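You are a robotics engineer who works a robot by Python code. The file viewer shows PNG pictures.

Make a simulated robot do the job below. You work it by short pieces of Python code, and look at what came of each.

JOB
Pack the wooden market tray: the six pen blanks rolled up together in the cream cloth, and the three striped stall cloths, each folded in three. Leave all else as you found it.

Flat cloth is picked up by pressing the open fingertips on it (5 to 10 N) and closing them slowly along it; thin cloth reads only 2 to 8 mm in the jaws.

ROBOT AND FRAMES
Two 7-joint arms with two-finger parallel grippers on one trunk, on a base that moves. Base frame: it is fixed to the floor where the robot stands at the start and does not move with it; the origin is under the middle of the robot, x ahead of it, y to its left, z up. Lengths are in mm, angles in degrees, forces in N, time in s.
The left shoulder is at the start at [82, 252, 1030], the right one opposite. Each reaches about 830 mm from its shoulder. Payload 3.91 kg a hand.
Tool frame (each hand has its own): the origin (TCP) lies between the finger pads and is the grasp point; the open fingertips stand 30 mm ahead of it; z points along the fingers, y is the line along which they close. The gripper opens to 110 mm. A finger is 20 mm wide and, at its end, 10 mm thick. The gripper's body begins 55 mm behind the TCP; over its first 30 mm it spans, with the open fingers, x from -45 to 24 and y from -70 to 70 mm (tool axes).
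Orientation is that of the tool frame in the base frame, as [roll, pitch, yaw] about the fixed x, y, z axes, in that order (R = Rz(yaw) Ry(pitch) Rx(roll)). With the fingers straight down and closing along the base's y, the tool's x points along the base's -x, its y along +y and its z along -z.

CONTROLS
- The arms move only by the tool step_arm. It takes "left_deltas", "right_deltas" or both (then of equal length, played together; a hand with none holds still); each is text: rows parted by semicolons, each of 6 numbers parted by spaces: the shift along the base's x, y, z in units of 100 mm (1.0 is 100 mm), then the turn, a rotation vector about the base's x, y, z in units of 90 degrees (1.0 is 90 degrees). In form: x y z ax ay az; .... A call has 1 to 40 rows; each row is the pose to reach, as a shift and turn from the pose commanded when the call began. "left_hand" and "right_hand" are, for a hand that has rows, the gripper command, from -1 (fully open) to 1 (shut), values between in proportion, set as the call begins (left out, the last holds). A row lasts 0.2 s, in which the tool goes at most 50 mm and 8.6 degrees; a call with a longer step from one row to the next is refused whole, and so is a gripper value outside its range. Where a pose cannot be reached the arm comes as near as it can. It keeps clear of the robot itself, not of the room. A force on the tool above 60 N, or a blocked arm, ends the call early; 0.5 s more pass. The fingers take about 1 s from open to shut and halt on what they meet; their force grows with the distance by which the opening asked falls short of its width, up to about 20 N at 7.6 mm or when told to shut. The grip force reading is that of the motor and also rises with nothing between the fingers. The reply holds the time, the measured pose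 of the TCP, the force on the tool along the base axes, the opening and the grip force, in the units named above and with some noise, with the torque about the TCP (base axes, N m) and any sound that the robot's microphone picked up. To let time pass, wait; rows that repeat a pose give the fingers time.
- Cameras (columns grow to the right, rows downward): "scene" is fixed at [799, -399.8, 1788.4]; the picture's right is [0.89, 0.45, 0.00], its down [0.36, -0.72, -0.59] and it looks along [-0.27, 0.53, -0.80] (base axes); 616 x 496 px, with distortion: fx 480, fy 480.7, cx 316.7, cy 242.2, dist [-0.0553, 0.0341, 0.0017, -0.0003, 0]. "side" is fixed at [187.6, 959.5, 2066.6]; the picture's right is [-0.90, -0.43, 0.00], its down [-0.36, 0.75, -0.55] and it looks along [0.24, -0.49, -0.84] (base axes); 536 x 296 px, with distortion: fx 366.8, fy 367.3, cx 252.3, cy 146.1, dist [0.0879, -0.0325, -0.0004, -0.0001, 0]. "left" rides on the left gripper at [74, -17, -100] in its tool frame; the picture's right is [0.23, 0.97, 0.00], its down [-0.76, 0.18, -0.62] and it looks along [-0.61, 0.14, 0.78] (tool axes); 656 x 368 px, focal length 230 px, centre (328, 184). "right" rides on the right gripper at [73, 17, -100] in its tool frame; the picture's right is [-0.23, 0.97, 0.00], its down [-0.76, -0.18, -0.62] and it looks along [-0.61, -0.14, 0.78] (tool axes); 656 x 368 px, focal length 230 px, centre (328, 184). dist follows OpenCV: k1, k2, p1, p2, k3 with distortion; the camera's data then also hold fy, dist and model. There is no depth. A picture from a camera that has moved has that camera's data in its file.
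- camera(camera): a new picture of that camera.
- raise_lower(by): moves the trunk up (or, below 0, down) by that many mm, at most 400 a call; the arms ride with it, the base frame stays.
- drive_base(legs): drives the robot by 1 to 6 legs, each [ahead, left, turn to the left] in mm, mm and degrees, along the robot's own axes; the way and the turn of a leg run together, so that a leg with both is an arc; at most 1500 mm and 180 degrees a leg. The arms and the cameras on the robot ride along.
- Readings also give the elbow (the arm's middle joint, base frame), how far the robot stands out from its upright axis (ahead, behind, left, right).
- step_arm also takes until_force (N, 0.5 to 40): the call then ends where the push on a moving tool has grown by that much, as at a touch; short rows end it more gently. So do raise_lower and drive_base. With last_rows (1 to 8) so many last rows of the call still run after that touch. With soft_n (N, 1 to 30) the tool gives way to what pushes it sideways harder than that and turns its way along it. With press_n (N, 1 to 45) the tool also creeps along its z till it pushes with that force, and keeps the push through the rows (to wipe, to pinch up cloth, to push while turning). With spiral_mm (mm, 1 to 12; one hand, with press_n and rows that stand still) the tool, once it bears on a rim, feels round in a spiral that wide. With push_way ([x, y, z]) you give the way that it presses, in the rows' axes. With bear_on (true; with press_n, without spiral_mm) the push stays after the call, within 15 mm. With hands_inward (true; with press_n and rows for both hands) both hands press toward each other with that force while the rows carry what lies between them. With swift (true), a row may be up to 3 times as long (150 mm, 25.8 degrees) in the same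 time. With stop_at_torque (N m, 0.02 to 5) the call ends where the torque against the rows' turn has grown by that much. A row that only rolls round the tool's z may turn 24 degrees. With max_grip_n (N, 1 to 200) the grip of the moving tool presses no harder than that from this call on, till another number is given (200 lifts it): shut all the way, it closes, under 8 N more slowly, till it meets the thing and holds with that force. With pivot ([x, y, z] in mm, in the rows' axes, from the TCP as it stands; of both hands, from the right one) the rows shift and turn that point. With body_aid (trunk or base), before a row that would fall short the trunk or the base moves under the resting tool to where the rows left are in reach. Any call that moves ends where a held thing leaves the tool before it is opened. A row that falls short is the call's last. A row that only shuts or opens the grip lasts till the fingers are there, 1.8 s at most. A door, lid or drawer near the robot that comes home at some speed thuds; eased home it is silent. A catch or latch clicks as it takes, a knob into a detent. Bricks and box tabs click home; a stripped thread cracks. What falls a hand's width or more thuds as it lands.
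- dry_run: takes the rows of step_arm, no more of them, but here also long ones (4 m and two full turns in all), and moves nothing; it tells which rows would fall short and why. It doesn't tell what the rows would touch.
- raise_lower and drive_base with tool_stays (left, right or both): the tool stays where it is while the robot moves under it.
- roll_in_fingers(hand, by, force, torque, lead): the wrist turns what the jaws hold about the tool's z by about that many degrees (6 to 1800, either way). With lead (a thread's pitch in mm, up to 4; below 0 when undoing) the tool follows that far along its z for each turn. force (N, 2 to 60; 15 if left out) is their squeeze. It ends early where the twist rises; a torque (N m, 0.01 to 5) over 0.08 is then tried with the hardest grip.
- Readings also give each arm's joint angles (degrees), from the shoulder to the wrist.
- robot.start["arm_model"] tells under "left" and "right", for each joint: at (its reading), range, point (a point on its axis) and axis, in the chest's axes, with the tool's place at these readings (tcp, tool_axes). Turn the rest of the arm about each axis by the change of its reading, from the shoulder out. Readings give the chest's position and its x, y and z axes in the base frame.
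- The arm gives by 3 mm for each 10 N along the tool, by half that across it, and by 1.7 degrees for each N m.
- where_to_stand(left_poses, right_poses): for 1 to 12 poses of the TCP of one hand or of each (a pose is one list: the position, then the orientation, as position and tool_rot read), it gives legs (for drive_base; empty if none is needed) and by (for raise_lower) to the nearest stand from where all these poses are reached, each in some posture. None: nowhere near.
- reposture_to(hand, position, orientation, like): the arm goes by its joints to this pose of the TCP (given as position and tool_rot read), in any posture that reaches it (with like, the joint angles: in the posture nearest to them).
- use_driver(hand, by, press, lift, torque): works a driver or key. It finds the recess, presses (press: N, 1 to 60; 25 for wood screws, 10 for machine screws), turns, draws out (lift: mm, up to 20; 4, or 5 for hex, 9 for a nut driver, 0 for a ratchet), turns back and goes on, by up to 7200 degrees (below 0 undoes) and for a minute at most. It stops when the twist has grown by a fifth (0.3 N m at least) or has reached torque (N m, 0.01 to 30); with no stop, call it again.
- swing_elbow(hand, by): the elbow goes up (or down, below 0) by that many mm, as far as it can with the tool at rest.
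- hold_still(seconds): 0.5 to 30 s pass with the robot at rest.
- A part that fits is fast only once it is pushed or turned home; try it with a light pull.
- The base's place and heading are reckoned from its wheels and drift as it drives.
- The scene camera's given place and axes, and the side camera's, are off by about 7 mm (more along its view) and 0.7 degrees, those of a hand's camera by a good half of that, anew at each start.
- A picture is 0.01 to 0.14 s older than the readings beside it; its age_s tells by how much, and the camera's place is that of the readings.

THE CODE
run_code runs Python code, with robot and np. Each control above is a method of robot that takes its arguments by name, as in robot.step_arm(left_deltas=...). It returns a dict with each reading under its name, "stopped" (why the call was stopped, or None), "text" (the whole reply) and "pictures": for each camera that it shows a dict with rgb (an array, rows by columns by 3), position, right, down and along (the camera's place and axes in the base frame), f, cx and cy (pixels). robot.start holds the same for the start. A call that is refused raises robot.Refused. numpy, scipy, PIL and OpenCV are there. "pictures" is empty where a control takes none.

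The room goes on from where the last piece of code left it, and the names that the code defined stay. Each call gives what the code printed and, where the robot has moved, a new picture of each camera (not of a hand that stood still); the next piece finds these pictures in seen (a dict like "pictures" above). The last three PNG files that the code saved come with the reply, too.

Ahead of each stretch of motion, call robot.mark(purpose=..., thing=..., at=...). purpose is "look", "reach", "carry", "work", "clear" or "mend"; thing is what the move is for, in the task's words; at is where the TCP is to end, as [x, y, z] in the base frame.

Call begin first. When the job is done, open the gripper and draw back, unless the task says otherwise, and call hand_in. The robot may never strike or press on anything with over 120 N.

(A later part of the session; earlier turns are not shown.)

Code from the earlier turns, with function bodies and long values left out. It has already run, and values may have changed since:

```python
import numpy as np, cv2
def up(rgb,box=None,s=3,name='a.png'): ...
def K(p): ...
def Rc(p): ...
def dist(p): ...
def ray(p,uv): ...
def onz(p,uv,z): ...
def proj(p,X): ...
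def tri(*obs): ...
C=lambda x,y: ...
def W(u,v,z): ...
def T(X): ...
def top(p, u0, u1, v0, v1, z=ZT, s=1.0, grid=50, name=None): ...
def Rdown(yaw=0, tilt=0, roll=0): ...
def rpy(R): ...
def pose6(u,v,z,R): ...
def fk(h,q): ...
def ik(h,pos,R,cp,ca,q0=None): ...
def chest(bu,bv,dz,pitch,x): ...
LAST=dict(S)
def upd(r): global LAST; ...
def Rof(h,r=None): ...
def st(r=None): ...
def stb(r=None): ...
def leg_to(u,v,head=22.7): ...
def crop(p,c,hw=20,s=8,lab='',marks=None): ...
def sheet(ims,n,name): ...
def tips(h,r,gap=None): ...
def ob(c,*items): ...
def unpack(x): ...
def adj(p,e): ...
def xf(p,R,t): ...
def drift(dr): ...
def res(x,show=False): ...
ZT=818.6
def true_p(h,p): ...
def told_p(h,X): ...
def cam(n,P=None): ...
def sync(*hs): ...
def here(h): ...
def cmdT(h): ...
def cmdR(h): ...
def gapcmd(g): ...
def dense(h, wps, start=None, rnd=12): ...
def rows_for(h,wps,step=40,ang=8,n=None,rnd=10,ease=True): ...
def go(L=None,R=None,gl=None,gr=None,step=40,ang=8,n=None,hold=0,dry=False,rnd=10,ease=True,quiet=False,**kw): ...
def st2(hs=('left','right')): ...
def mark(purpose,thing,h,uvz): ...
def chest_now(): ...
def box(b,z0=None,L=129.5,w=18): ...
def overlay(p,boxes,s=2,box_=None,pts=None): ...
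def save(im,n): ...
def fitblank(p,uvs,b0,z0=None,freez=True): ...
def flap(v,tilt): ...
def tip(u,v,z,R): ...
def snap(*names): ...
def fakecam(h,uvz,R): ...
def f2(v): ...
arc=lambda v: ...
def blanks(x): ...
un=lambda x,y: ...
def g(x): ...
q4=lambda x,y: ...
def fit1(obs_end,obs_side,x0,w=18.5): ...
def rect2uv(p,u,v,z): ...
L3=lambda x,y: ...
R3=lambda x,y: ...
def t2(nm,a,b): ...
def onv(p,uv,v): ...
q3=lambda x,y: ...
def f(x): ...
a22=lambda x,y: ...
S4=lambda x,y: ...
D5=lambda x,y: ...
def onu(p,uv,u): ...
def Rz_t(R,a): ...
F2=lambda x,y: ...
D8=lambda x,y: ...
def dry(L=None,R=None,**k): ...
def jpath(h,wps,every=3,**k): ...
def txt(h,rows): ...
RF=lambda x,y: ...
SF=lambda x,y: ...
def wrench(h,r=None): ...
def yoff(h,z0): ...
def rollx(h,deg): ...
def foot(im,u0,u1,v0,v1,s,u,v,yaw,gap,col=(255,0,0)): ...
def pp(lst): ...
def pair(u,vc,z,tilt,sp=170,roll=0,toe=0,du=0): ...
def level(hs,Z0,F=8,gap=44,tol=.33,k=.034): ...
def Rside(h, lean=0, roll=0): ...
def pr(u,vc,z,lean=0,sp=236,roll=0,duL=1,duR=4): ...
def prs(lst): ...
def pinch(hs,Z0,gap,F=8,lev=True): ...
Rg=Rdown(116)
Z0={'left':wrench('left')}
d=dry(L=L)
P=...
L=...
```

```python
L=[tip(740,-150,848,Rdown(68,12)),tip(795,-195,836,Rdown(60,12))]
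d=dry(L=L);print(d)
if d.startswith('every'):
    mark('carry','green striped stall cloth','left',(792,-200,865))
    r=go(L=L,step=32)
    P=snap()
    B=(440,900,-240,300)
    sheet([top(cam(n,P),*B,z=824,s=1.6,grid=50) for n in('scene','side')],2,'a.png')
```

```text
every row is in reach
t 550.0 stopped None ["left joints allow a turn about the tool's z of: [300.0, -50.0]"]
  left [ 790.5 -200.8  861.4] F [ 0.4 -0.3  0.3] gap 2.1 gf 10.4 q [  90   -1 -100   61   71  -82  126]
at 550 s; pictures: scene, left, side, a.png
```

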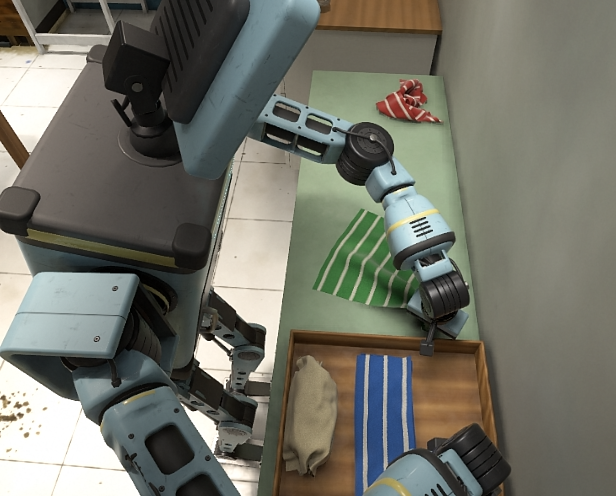

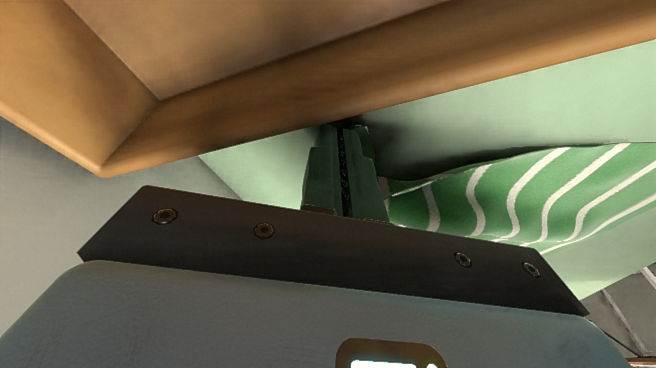

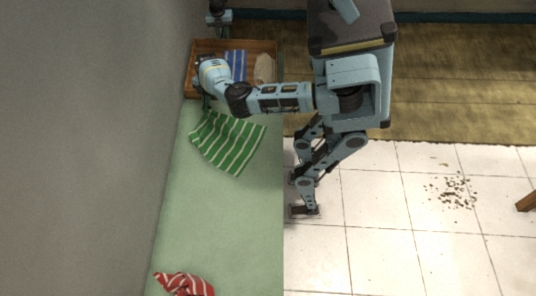

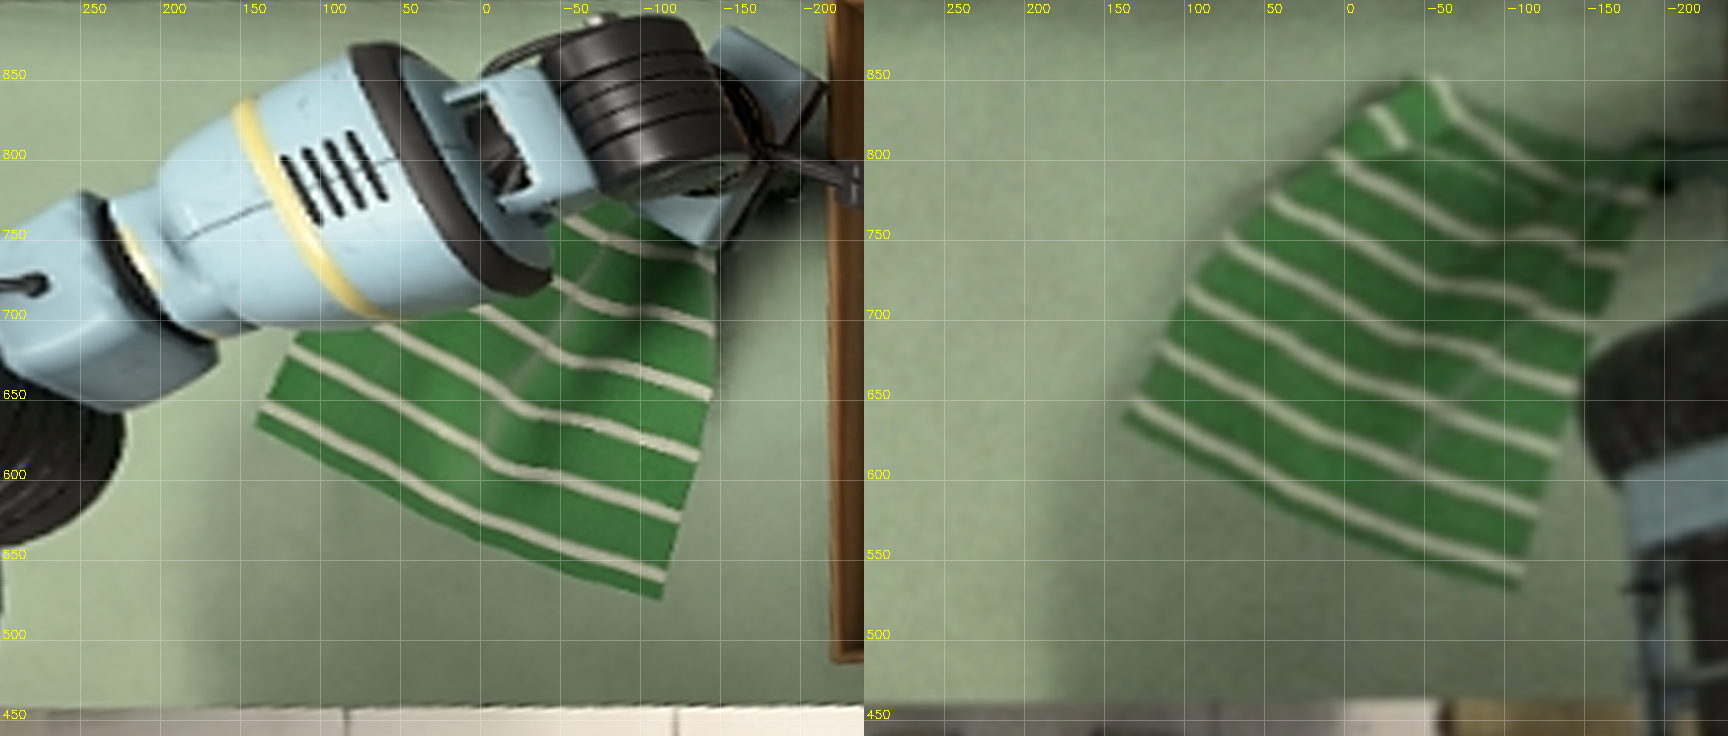

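```python
RLg=Rdown(-122);RRg=Rdown(75)
L=[tip(792,-190,900,Rdown(50,8)),tip(760,-40,950,Rdown(-10)),tip(735,55,930,Rdown(-70)),tip(724,71,872,RLg)]
Rr=[tip(725,-500,965,Rdown(88)),tip(690,-390,975,Rdown(85)),tip(645,-200,940,Rdown(78)),tip(638,-126,872,RRg)]
d=dry(L=L,R=Rr);print(d)
if d.startswith('every'):
    mark('clear','green striped stall cloth','left',(789,-195,930))
    go(L=[],gl=44,n=2,quiet=True)
    mark('reach','green striped stall cloth','left',(724,71,902))
    r=go(L=L,R=Rr,gr=44,ang=8.4)
    P=snap()
    B=(500,900,-240,180)
    a=foot(top(cam('left',P),*B,z=ZT+2,s=2),*B,2,724,71,-122,44)
    b=foot(top(cam('right',P),*B,z=ZT+2,s=2),*B,2,638,-126,75,44)
    sheet([a,b]+[top(cam(n,P),*B,z=ZT+4,s=2) for n in('scene','side')],2,'a.png')
```

```text
every row is in reach
t 556.6 stopped None ["left joints allow a turn about the tool's z of: [100.0, -240.0]", "right joints allow a turn about the tool's z of: [150.0, -190.0]"]
  left [723.2  71.  898.1] F [ 0.3 -0.5  0.1] gap 44.1 gf 0.0 q [  96   51 -101  103   80  -73  -68]
  right [ 639.6 -126.1  898.8] F [-0.1  0.1  0. ] gap 44.1 gf 0.0 q [ 100   -1 -109   92   84  -71   20]
at 557 s; pictures: scene, right, left, side, a.png
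```

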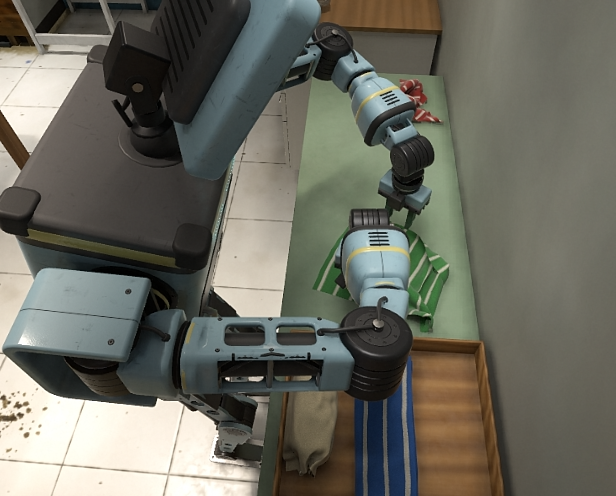

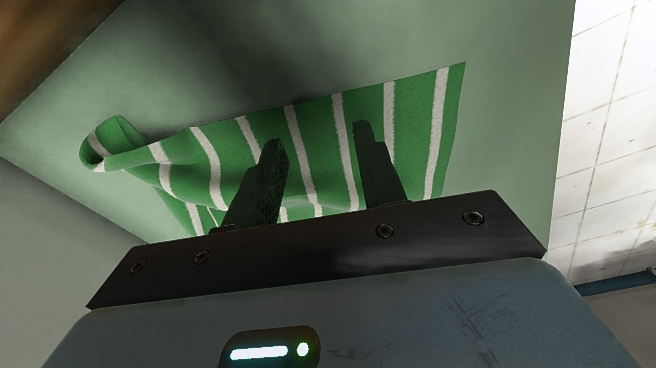

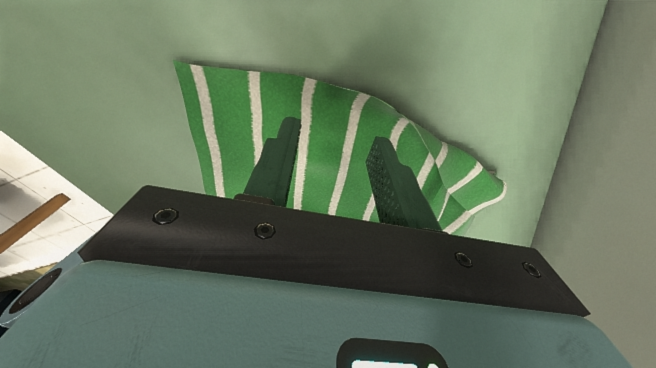

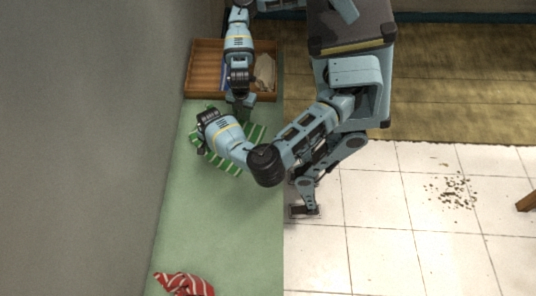

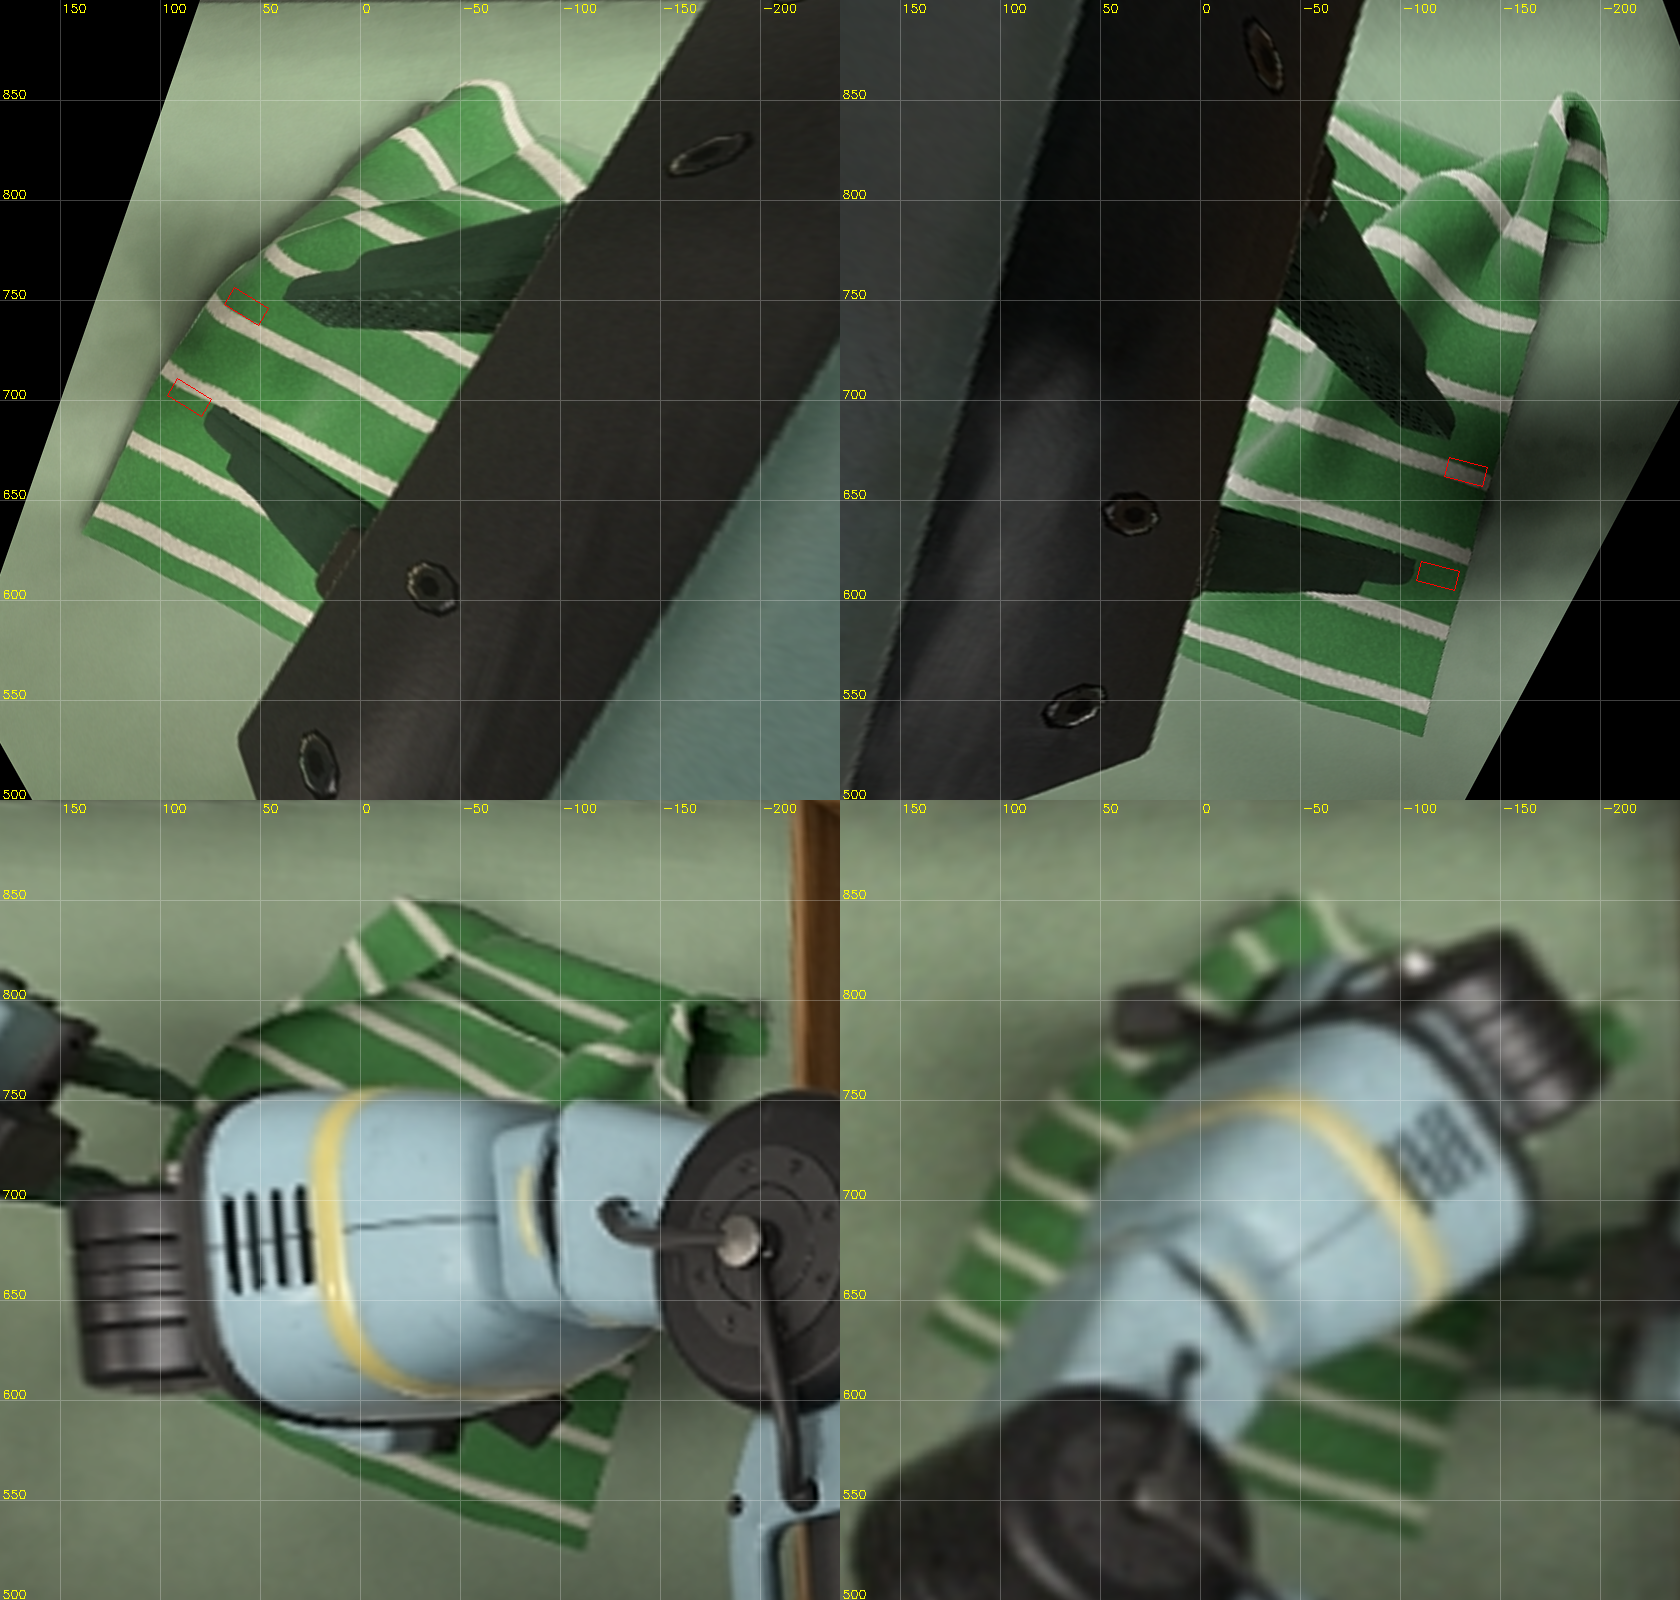

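```python
def pinch(hs,Z0,gap,F=8,lev=True):
    K=lambda h:'L' if h=='left' else 'R'
    k=lambda x:{K(h):x for h in hs}
    g=lambda x:{('gl' if h=='left' else 'gr'):x for h in hs}
    go(**k([]),n=3,press_n=F)
    if lev: level(hs,Z0,F,gap)
    go(**k([]),**g(8),n=3,press_n=F,quiet=True)
    print(' gaps',[LAST[h+'_finger_gap'] for h in hs],LAST['time_s'])
    go(**{K(h):[(tuple(cmdT(h)+[0,0,2.5]),cmdR(h))] for h in hs},n=1,quiet=True)
    return go(**k([]),**g(0),n=2)
Z0={h:wrench(h) for h in('left','right')}
mark('reach','green striped stall cloth','left',(723,73,851))
go(L=[tip(723,73,848,RLg),tip(723,73,824,RLg)],R=[tip(644,-126,848,RRg),tip(644,-126,825,RRg)],step=25,quiet=True)
r=pinch(('left','right'),Z0,44)
P=snap('left','right')
sheet([cv2.resize(P[h]['rgb'][40:220,130:530],None,fx=2.3,fy=2.3,interpolation=cv2.INTER_CUBIC) for h in('left','right')],2,'b.png')
```

```text
t 558.3 stopped None ["left joints allow a turn about the tool's z of: [100.0, -240.0]", "right joints allow a turn about the tool's z of: [190.0, -190.0]"]
  left [721.8  72.  851.1] F [-0.1  1.1  8.6] gap 44.1 gf 0.2 q [  92   48 -104   99   76  -68  -68]
  right [ 645.2 -125.8  853. ] F [-0.2 -0.8  8.7] gap 44.1 gf 0.1 q [  96   -2 -113   86   81  -67   18]
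  left load offset 2.5 F [ 1.2 -1.2 -8.5]
  right load offset -23.2 F [ 0.9 -0.1 -8.7]
  after left 3.5
  after right 15.1
 gaps [8.2, 7.6] 561.1
t 562.4 stopped None ["left joints allow a turn about the tool's z of: [100.0, -240.0]", "right joints allow a turn about the tool's z of: [190.0, -190.0]"]
  left [722.4  73.1 851.3] F [ 0.8 -0.8  1.9] gap 2.1 gf 12.6 q [  92   49 -104   99   76  -68  -68]
  right [ 644.3 -126.6  853.2] F [ 0.3 -0.1  2.1] gap 2.1 gf 15.2 q [  96   -2 -113   87   80  -67   19]
at 562 s; pictures: scene, right, left, side, b.png
```

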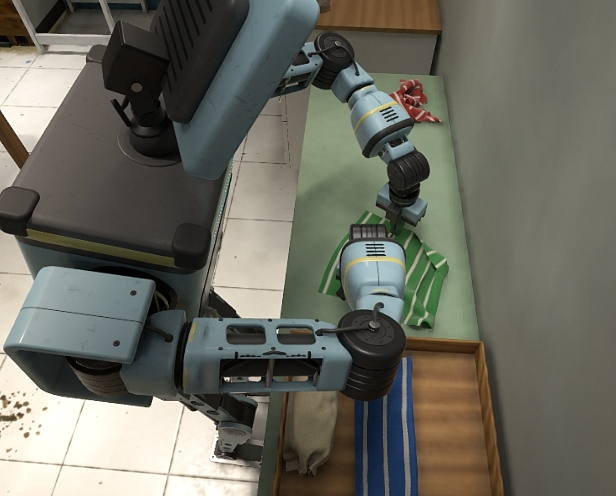

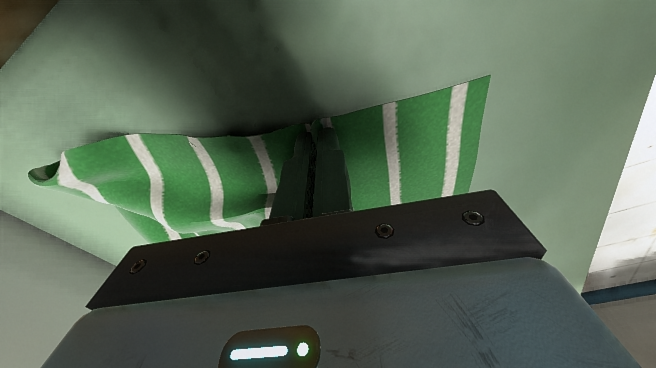

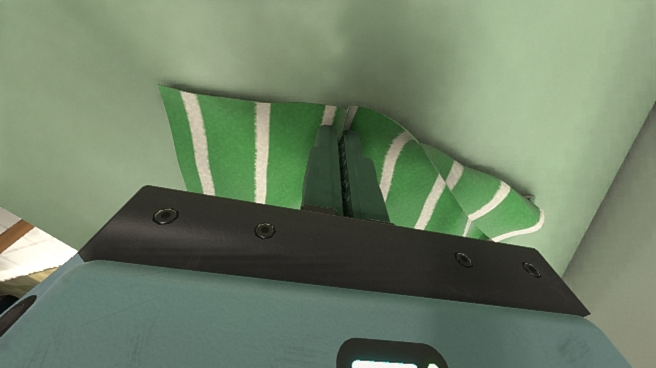

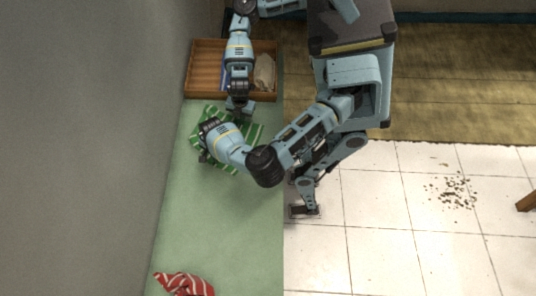

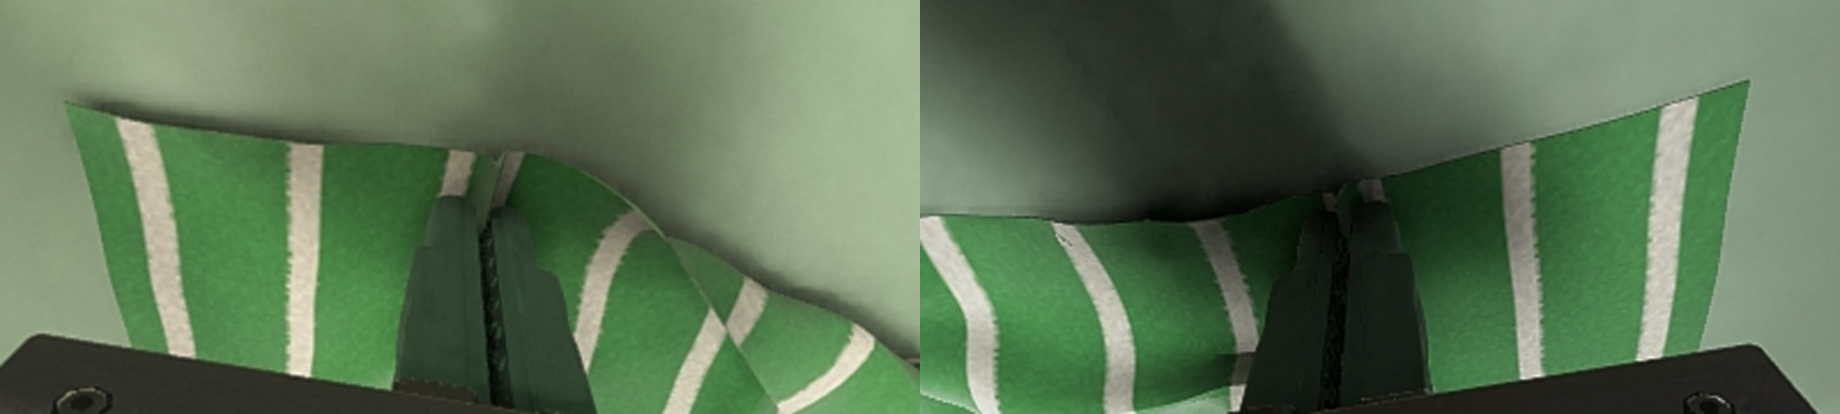

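```python
def prY(u,vc,z,yaw,sp):
    c,s=np.cos(np.radians(yaw)),np.sin(np.radians(yaw))
    return tip(u-s*sp/2,vc+c*sp/2,z,Rdown(-90+yaw)),tip(u+s*sp/2,vc-c*sp/2,z,Rdown(90+yaw))
SP=230
w=[prY(686,-27,880,-21,222),prY(705,-40,1030,-13,228),pr(710,-130,1128,0,SP),pr(712,-330,1132,0,SP),pr(712,-411,1115,3,SP),pr(712,-411,1092,5,SP)]
L=[x[0] for x in w];Rr=[x[1] for x in w]
g1=[(722,-411,1064,8,SP),(750,-411,1054,12,SP),(785,-411,1040,17,SP),(820,-411,1025,23,SP),(845,-411,996,30,SP),(868,-411,934,36,SP)]
g2=[(866,-411,922,36,SP),(838,-411,916,35,SP),(812,-411,903,35,SP),(790,-411,879,35,SP),(778,-411,850,35,SP)]
k=prs(g1+g2)
d=dry(L=L+k['L'],R=Rr+k['R'],step=50,ang=10);print(d)
if d.startswith('every'):
    mark('carry','green striped stall cloth','left',(711,-296,1122))
    r=go(L=L,R=Rr,step=32,hold=1)
    P=snap()
    sheet([cv2.resize(P[h]['rgb'][0:170,230:430],None,fx=4,fy=4,interpolation=cv2.INTER_CUBIC) for h in('left','right')],2,'a.png')
    up(P['scene']['rgb'],(300,280,520,496),4,'b.png')
```

```text
every row is in reach
t 567.2 stopped None ["left joints allow a turn about the tool's z of: [160.0, -180.0]", "right joints allow a turn about the tool's z of: [210.0, -130.0]"]
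  left [ 709.8 -295.5 1118. ] F [ 0.5 -0.1  0.1] gap 2.1 gf 12.5 q [118  -4 -91  78  98 -90  -8]
  right [ 713.4 -526.3 1118.7] F [-0.1  0.4  0. ] gap 2.1 gf 15.2 q [118  64 -92 112  95 -94 -41]
at 568 s; pictures: scene, right, left, side, a.png, b.png
```

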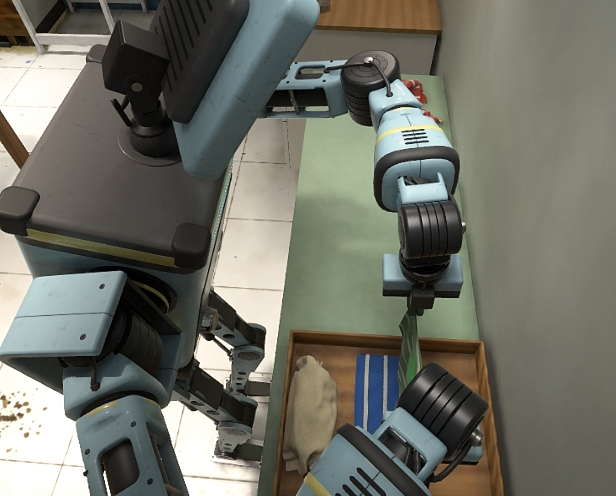

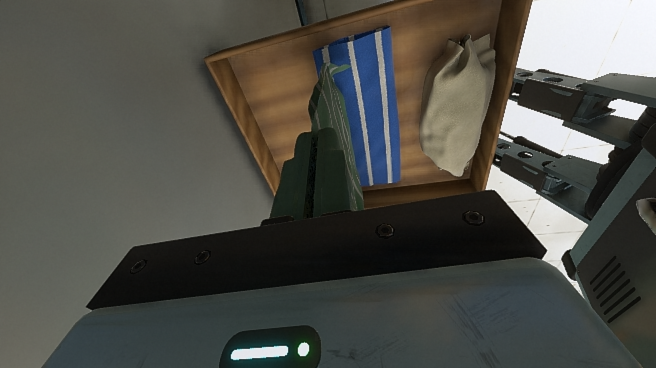

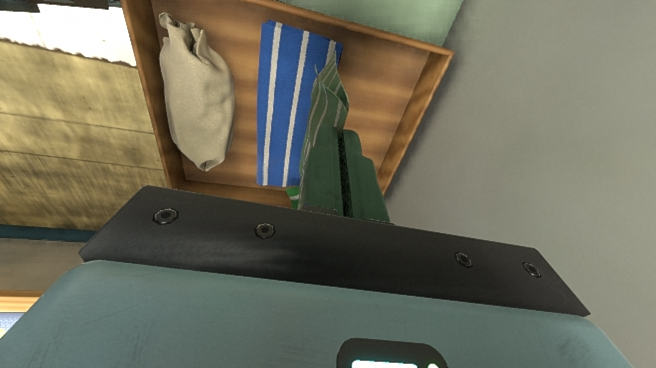

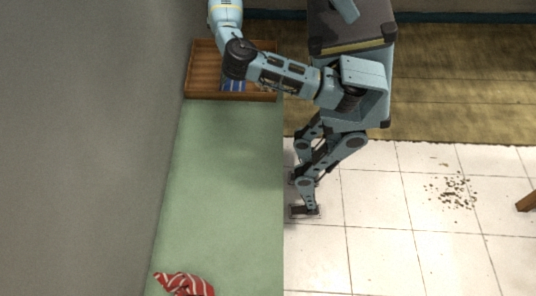

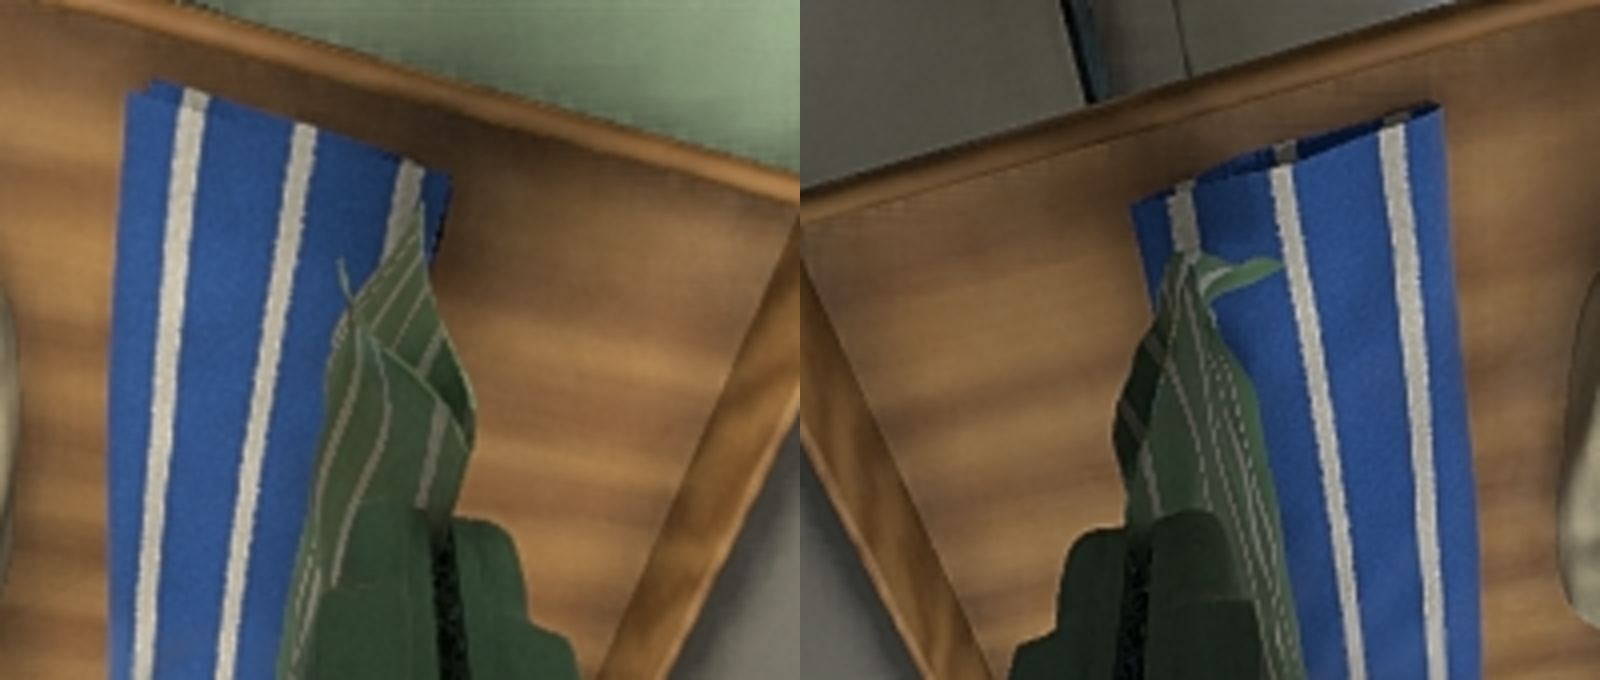

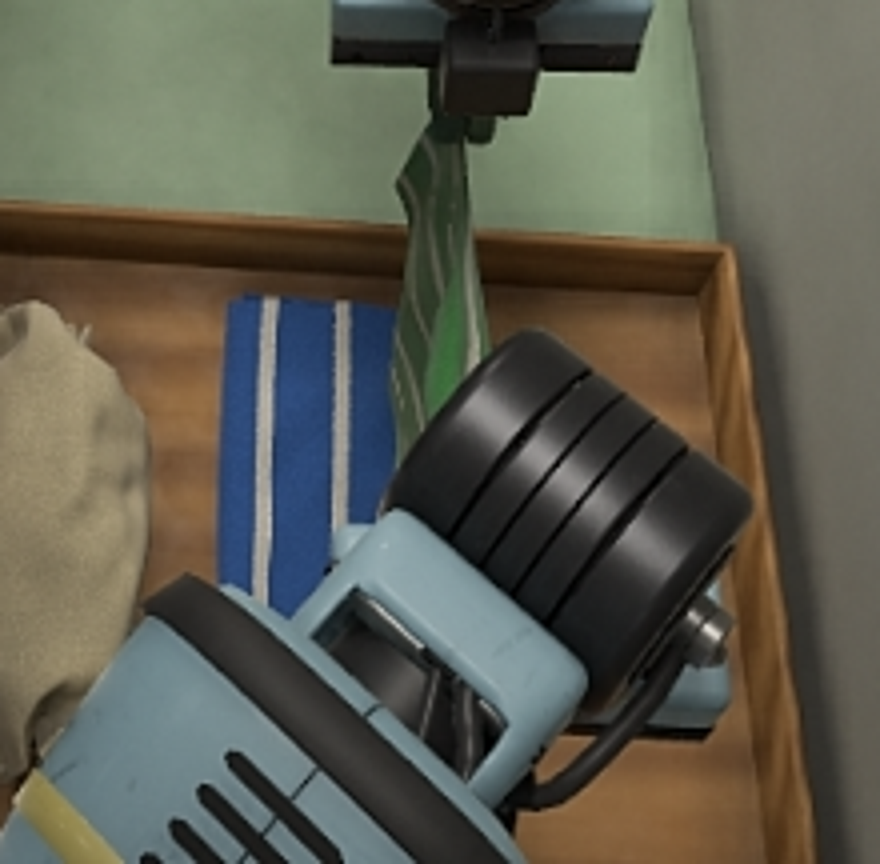

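```python
SP=234
g1=[(722,-411,1064,8,SP),(750,-411,1054,12,SP),(785,-411,1040,17,SP),(820,-411,1025,23,SP),(845,-411,996,30,SP),(866,-411,936,36,SP)]
mark('work','green striped stall cloth','left',(850,-294,960))
r=go(**prs(g1),step=19,rnd=5)
P=snap()
B=(690,910,-570,-240)
sheet([top(cam(n,P),*B,z=830,s=2.2,grid=25) for n in('left','right','scene','side')],2,'a.png')
sheet([cv2.resize(P[h]['rgb'][20:220,130:530],None,fx=2.3,fy=2.3,interpolation=cv2.INTER_CUBIC) for h in('left','right')],2,'b.png')
```

```text
t 571.0 stopped None ["left joints allow a turn about the tool's z of: [170.0, -210.0]", "right joints allow a turn about the tool's z of: [290.0, -160.0]"]
  left [ 848.8 -293.6  956.7] F [ 0.1 -0.5  0.3] gap 2.1 gf 12.3 q [ 105   -9 -112   65   61  -64   -2]
  right [ 852.4 -528.5  957.2] F [-0.2  0.6  0.1] gap 2.1 gf 14.4 q [  97   57 -100   99   51  -51  -31]
at 571 s; pictures: scene, right, left, side, a.png, b.png
```

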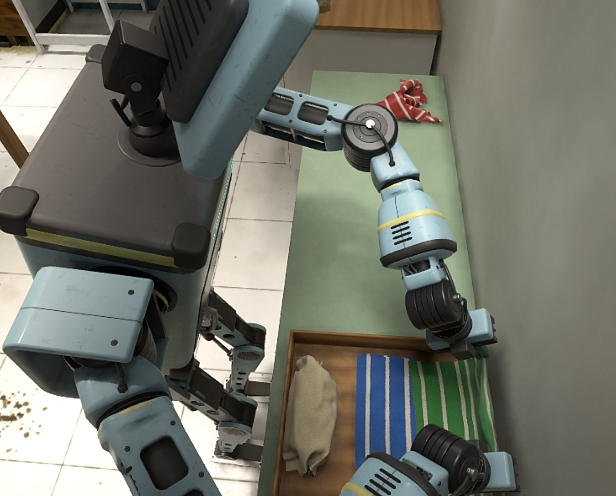

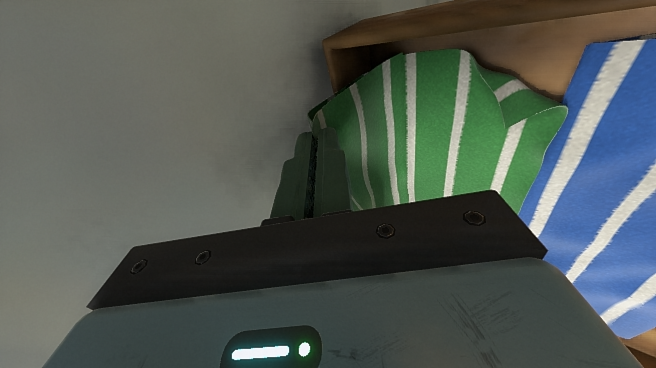

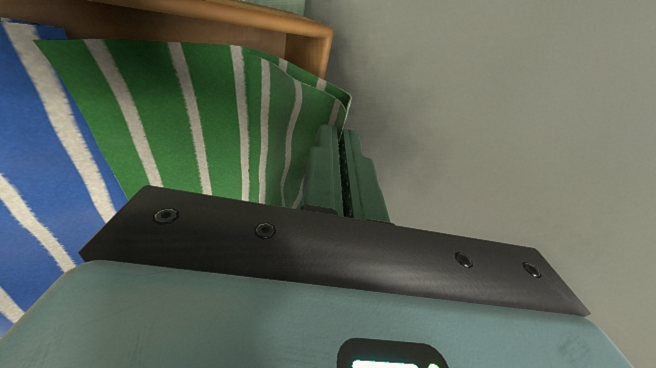

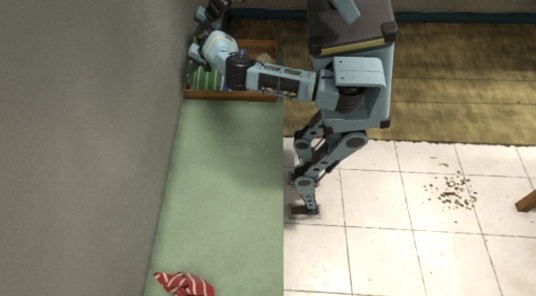

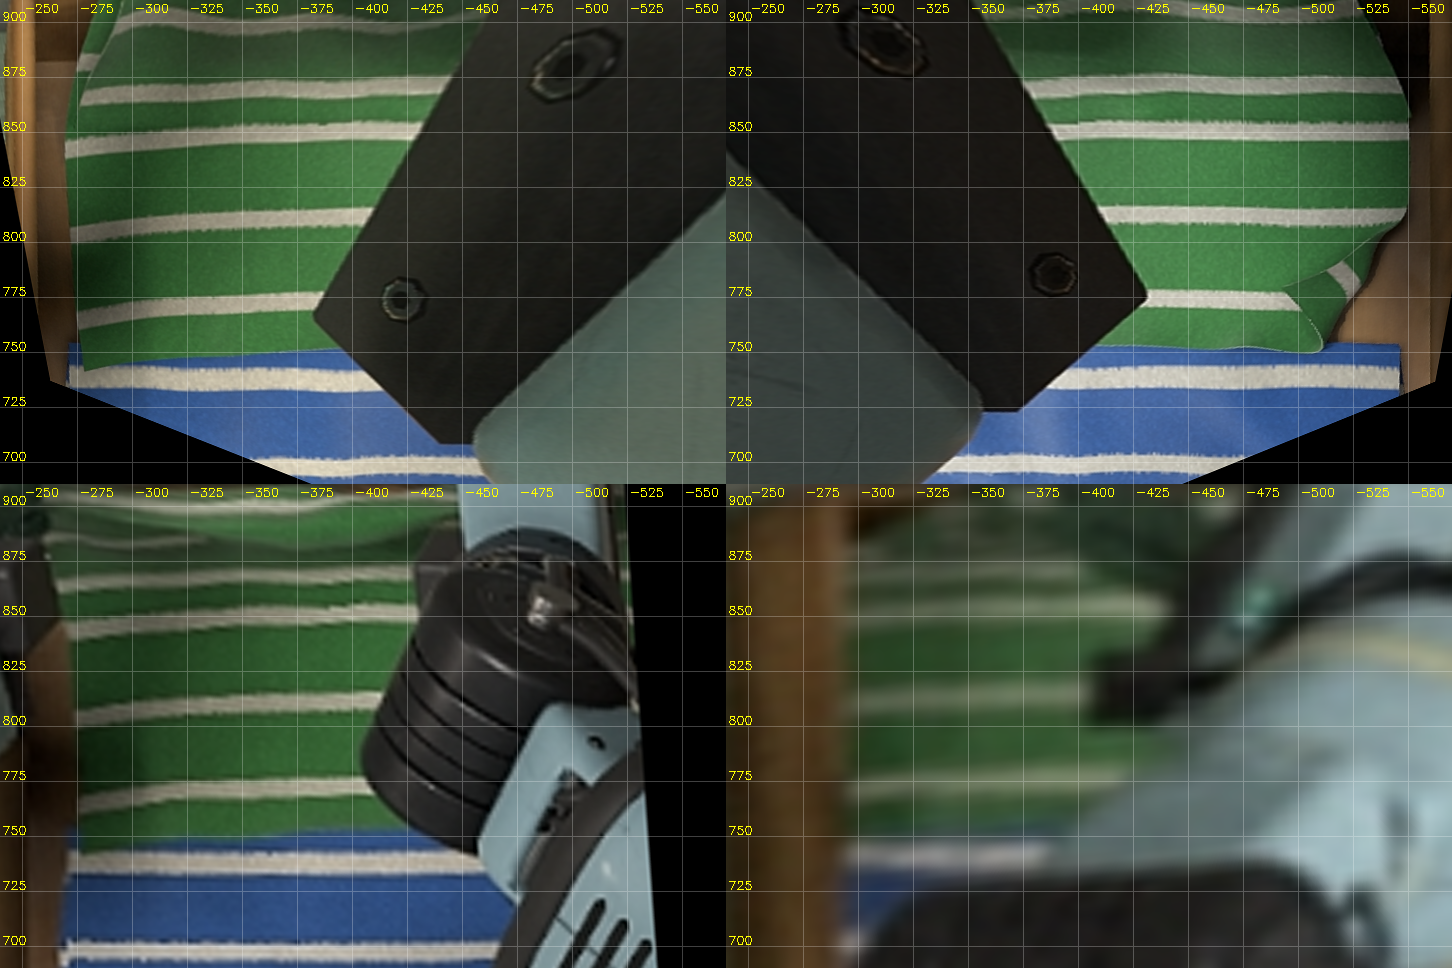

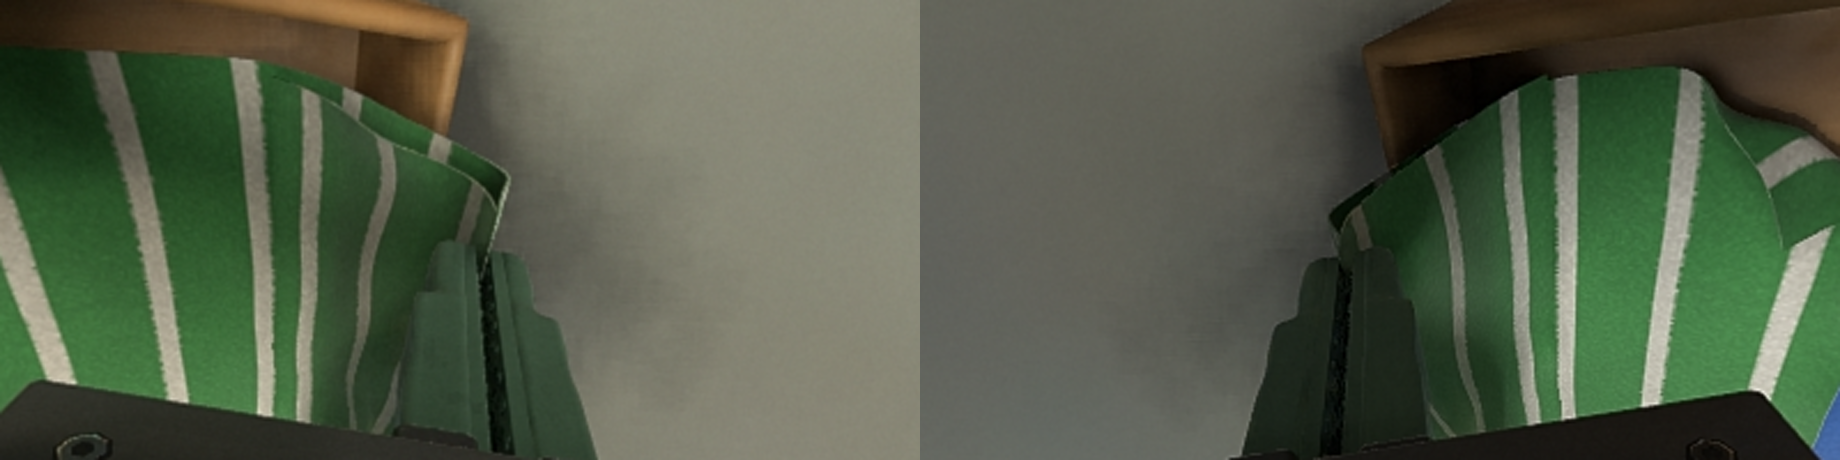

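```python
def pL(u,v,z,ln,ro=0): return tip(u+1,v,z,Rside('left',ln,ro))
def pR(u,v,z,ln,ro=0): return tip(u+4,v,z,Rside('right',ln,ro))
L=[pL(863,-294,922,36),pL(833,-294,916,33),pL(810,-294,900,30),pL(795,-294,880,28),pL(790,-294,868,27)]
Rr=[pR(863,-528,922,36),pR(833,-515,916,33),pR(810,-492,898,29),pR(799,-481,868,26),pR(796,-481,844,25)]
L2=[pL(782,-298,864,28),pL(774,-312,860,30)];R2=[pR(784,-515,842,25),pR(773,-546,841,25)]
d=dry(L=L+L2,R=Rr+R2);print(d)
if d.startswith('every'):
    mark('work','green striped stall cloth','right',(787,-481,871))
    r=go(L=L,R=Rr,step=18,rnd=5)
    P=snap()
    B=(690,910,-570,-240)
    sheet([top(cam(n,P),*B,z=832,s=2.2,grid=25) for n in('right','scene')],2,'a.png')
    sheet([cv2.resize(P[h]['rgb'][0:220,130:530],None,fx=2.3,fy=2.3,interpolation=cv2.INTER_CUBIC) for h in('left','right')],2,'b.png')
```

```text
every row is in reach
t 573.3 stopped None ["left joints allow a turn about the tool's z of: [180.0, -210.0]", "right joints allow a turn about the tool's z of: [280.0, -170.0]"]
  left [ 776.7 -293.1  890.1] F [ 0.3 -0.4  0.4] gap 2.1 gf 12.7 q [ 100   -8 -114   74   62  -66    5]
  right [ 788.  -481.7  867.9] F [-0.2  0.4  0.4] gap 2.1 gf 14.6 q [  90   52 -104  103   49  -55  -23]
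at 574 s; pictures: scene, right, left, side, a.png, b.png
```

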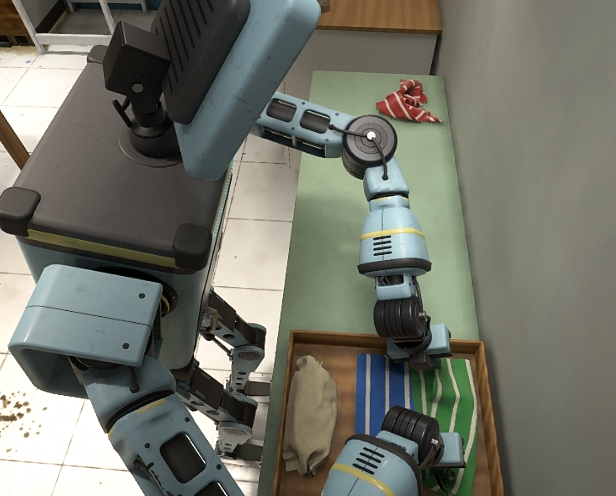

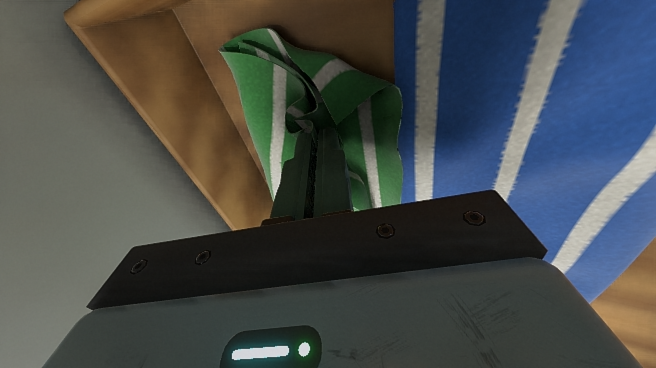

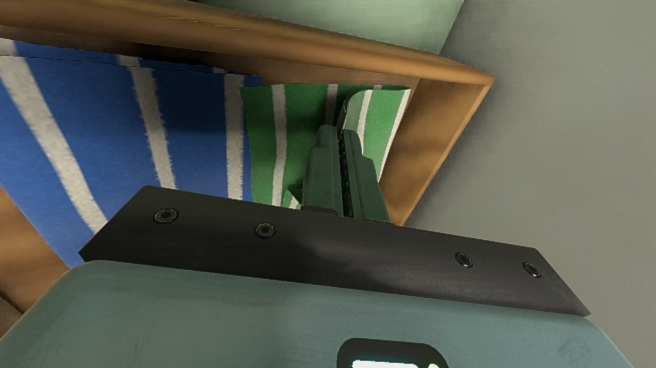

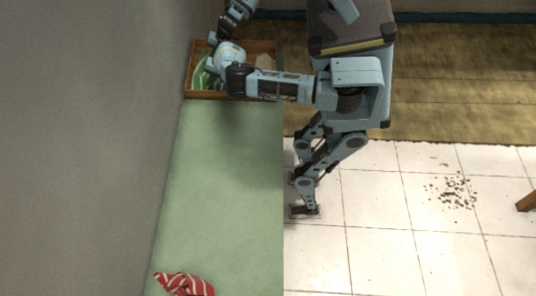

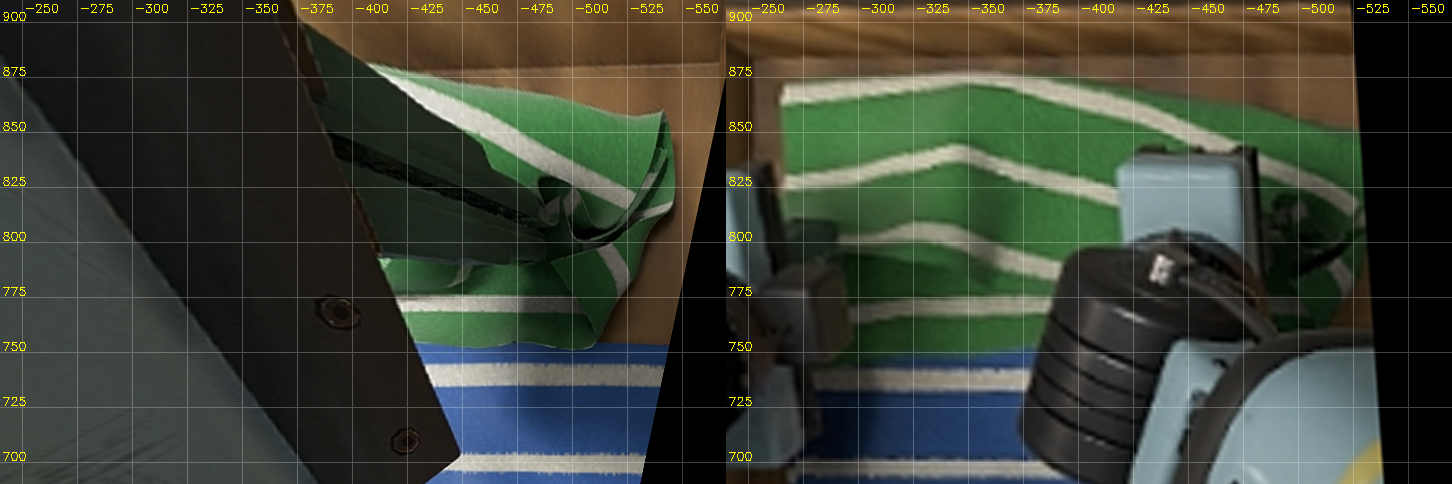

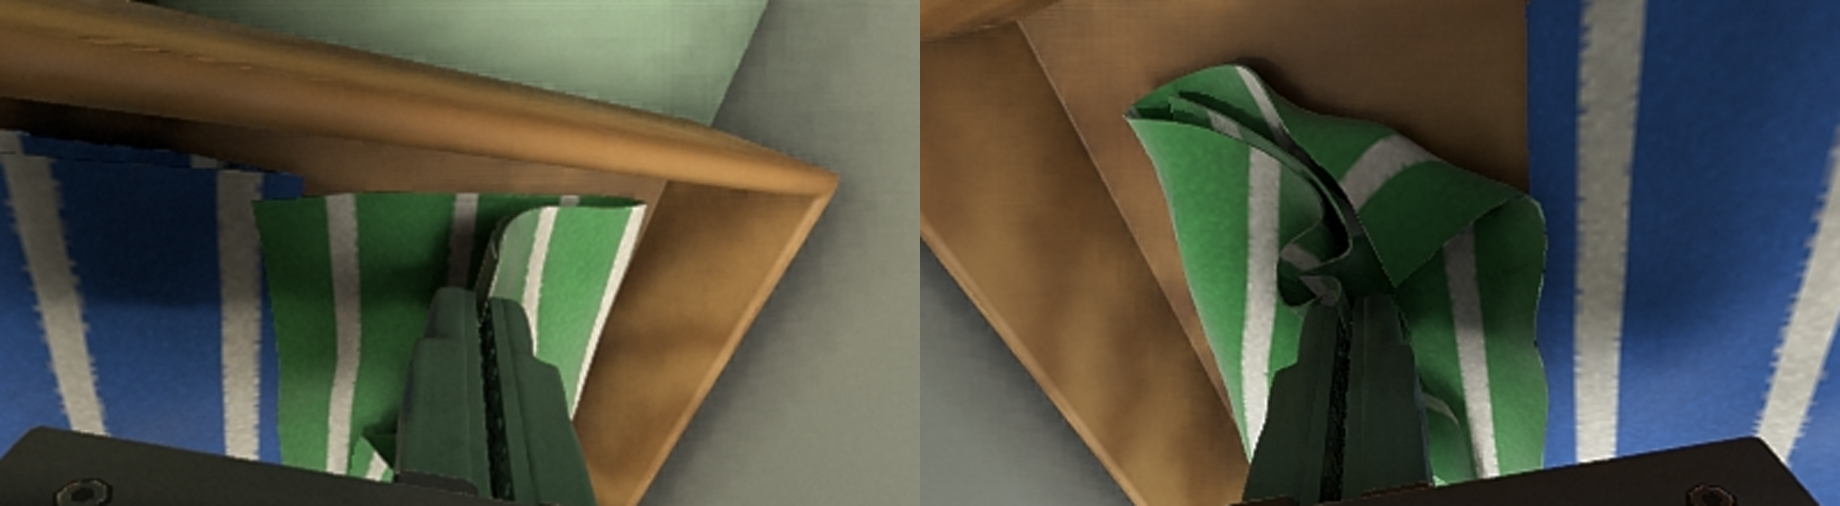

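```python
L2=[pL(780,-294,866,28),pL(775,-298,864,29),pL(770,-311,862,30)]
R2=[pR(781,-484,843,25),pR(776,-515,842,25),pR(771,-545,841,25)]
mark('mend','green striped stall cloth','right',(762,-545,868))
r=go(L=L2,R=R2,step=14,rnd=4)
P=snap()
B=(690,910,-570,-240)
sheet([top(cam(n,P),*B,z=832,s=2.2,grid=25) for n in('right','scene')],2,'a.png')
sheet([cv2.resize(P[h]['rgb'][0:220,130:530],None,fx=2.3,fy=2.3,interpolation=cv2.INTER_CUBIC) for h in('left','right')],2,'b.png')
```

```text
t 575.3 stopped None ["left joints allow a turn about the tool's z of: [100.0, -200.0]", "right joints allow a turn about the tool's z of: [290.0, -160.0]"]
  left [ 755.4 -310.8  884.3] F [ 0.3 -0.1  0.5] gap 2.1 gf 12.1 q [ 100  -11 -116   76   58  -67   11]
  right [ 762.8 -545.5  864.4] F [-0.5  0.7  0.2] gap 2.1 gf 15.0 q [  89   62 -104  106   50  -51  -29]
at 575 s; pictures: scene, right, left, side, a.png, b.png
```

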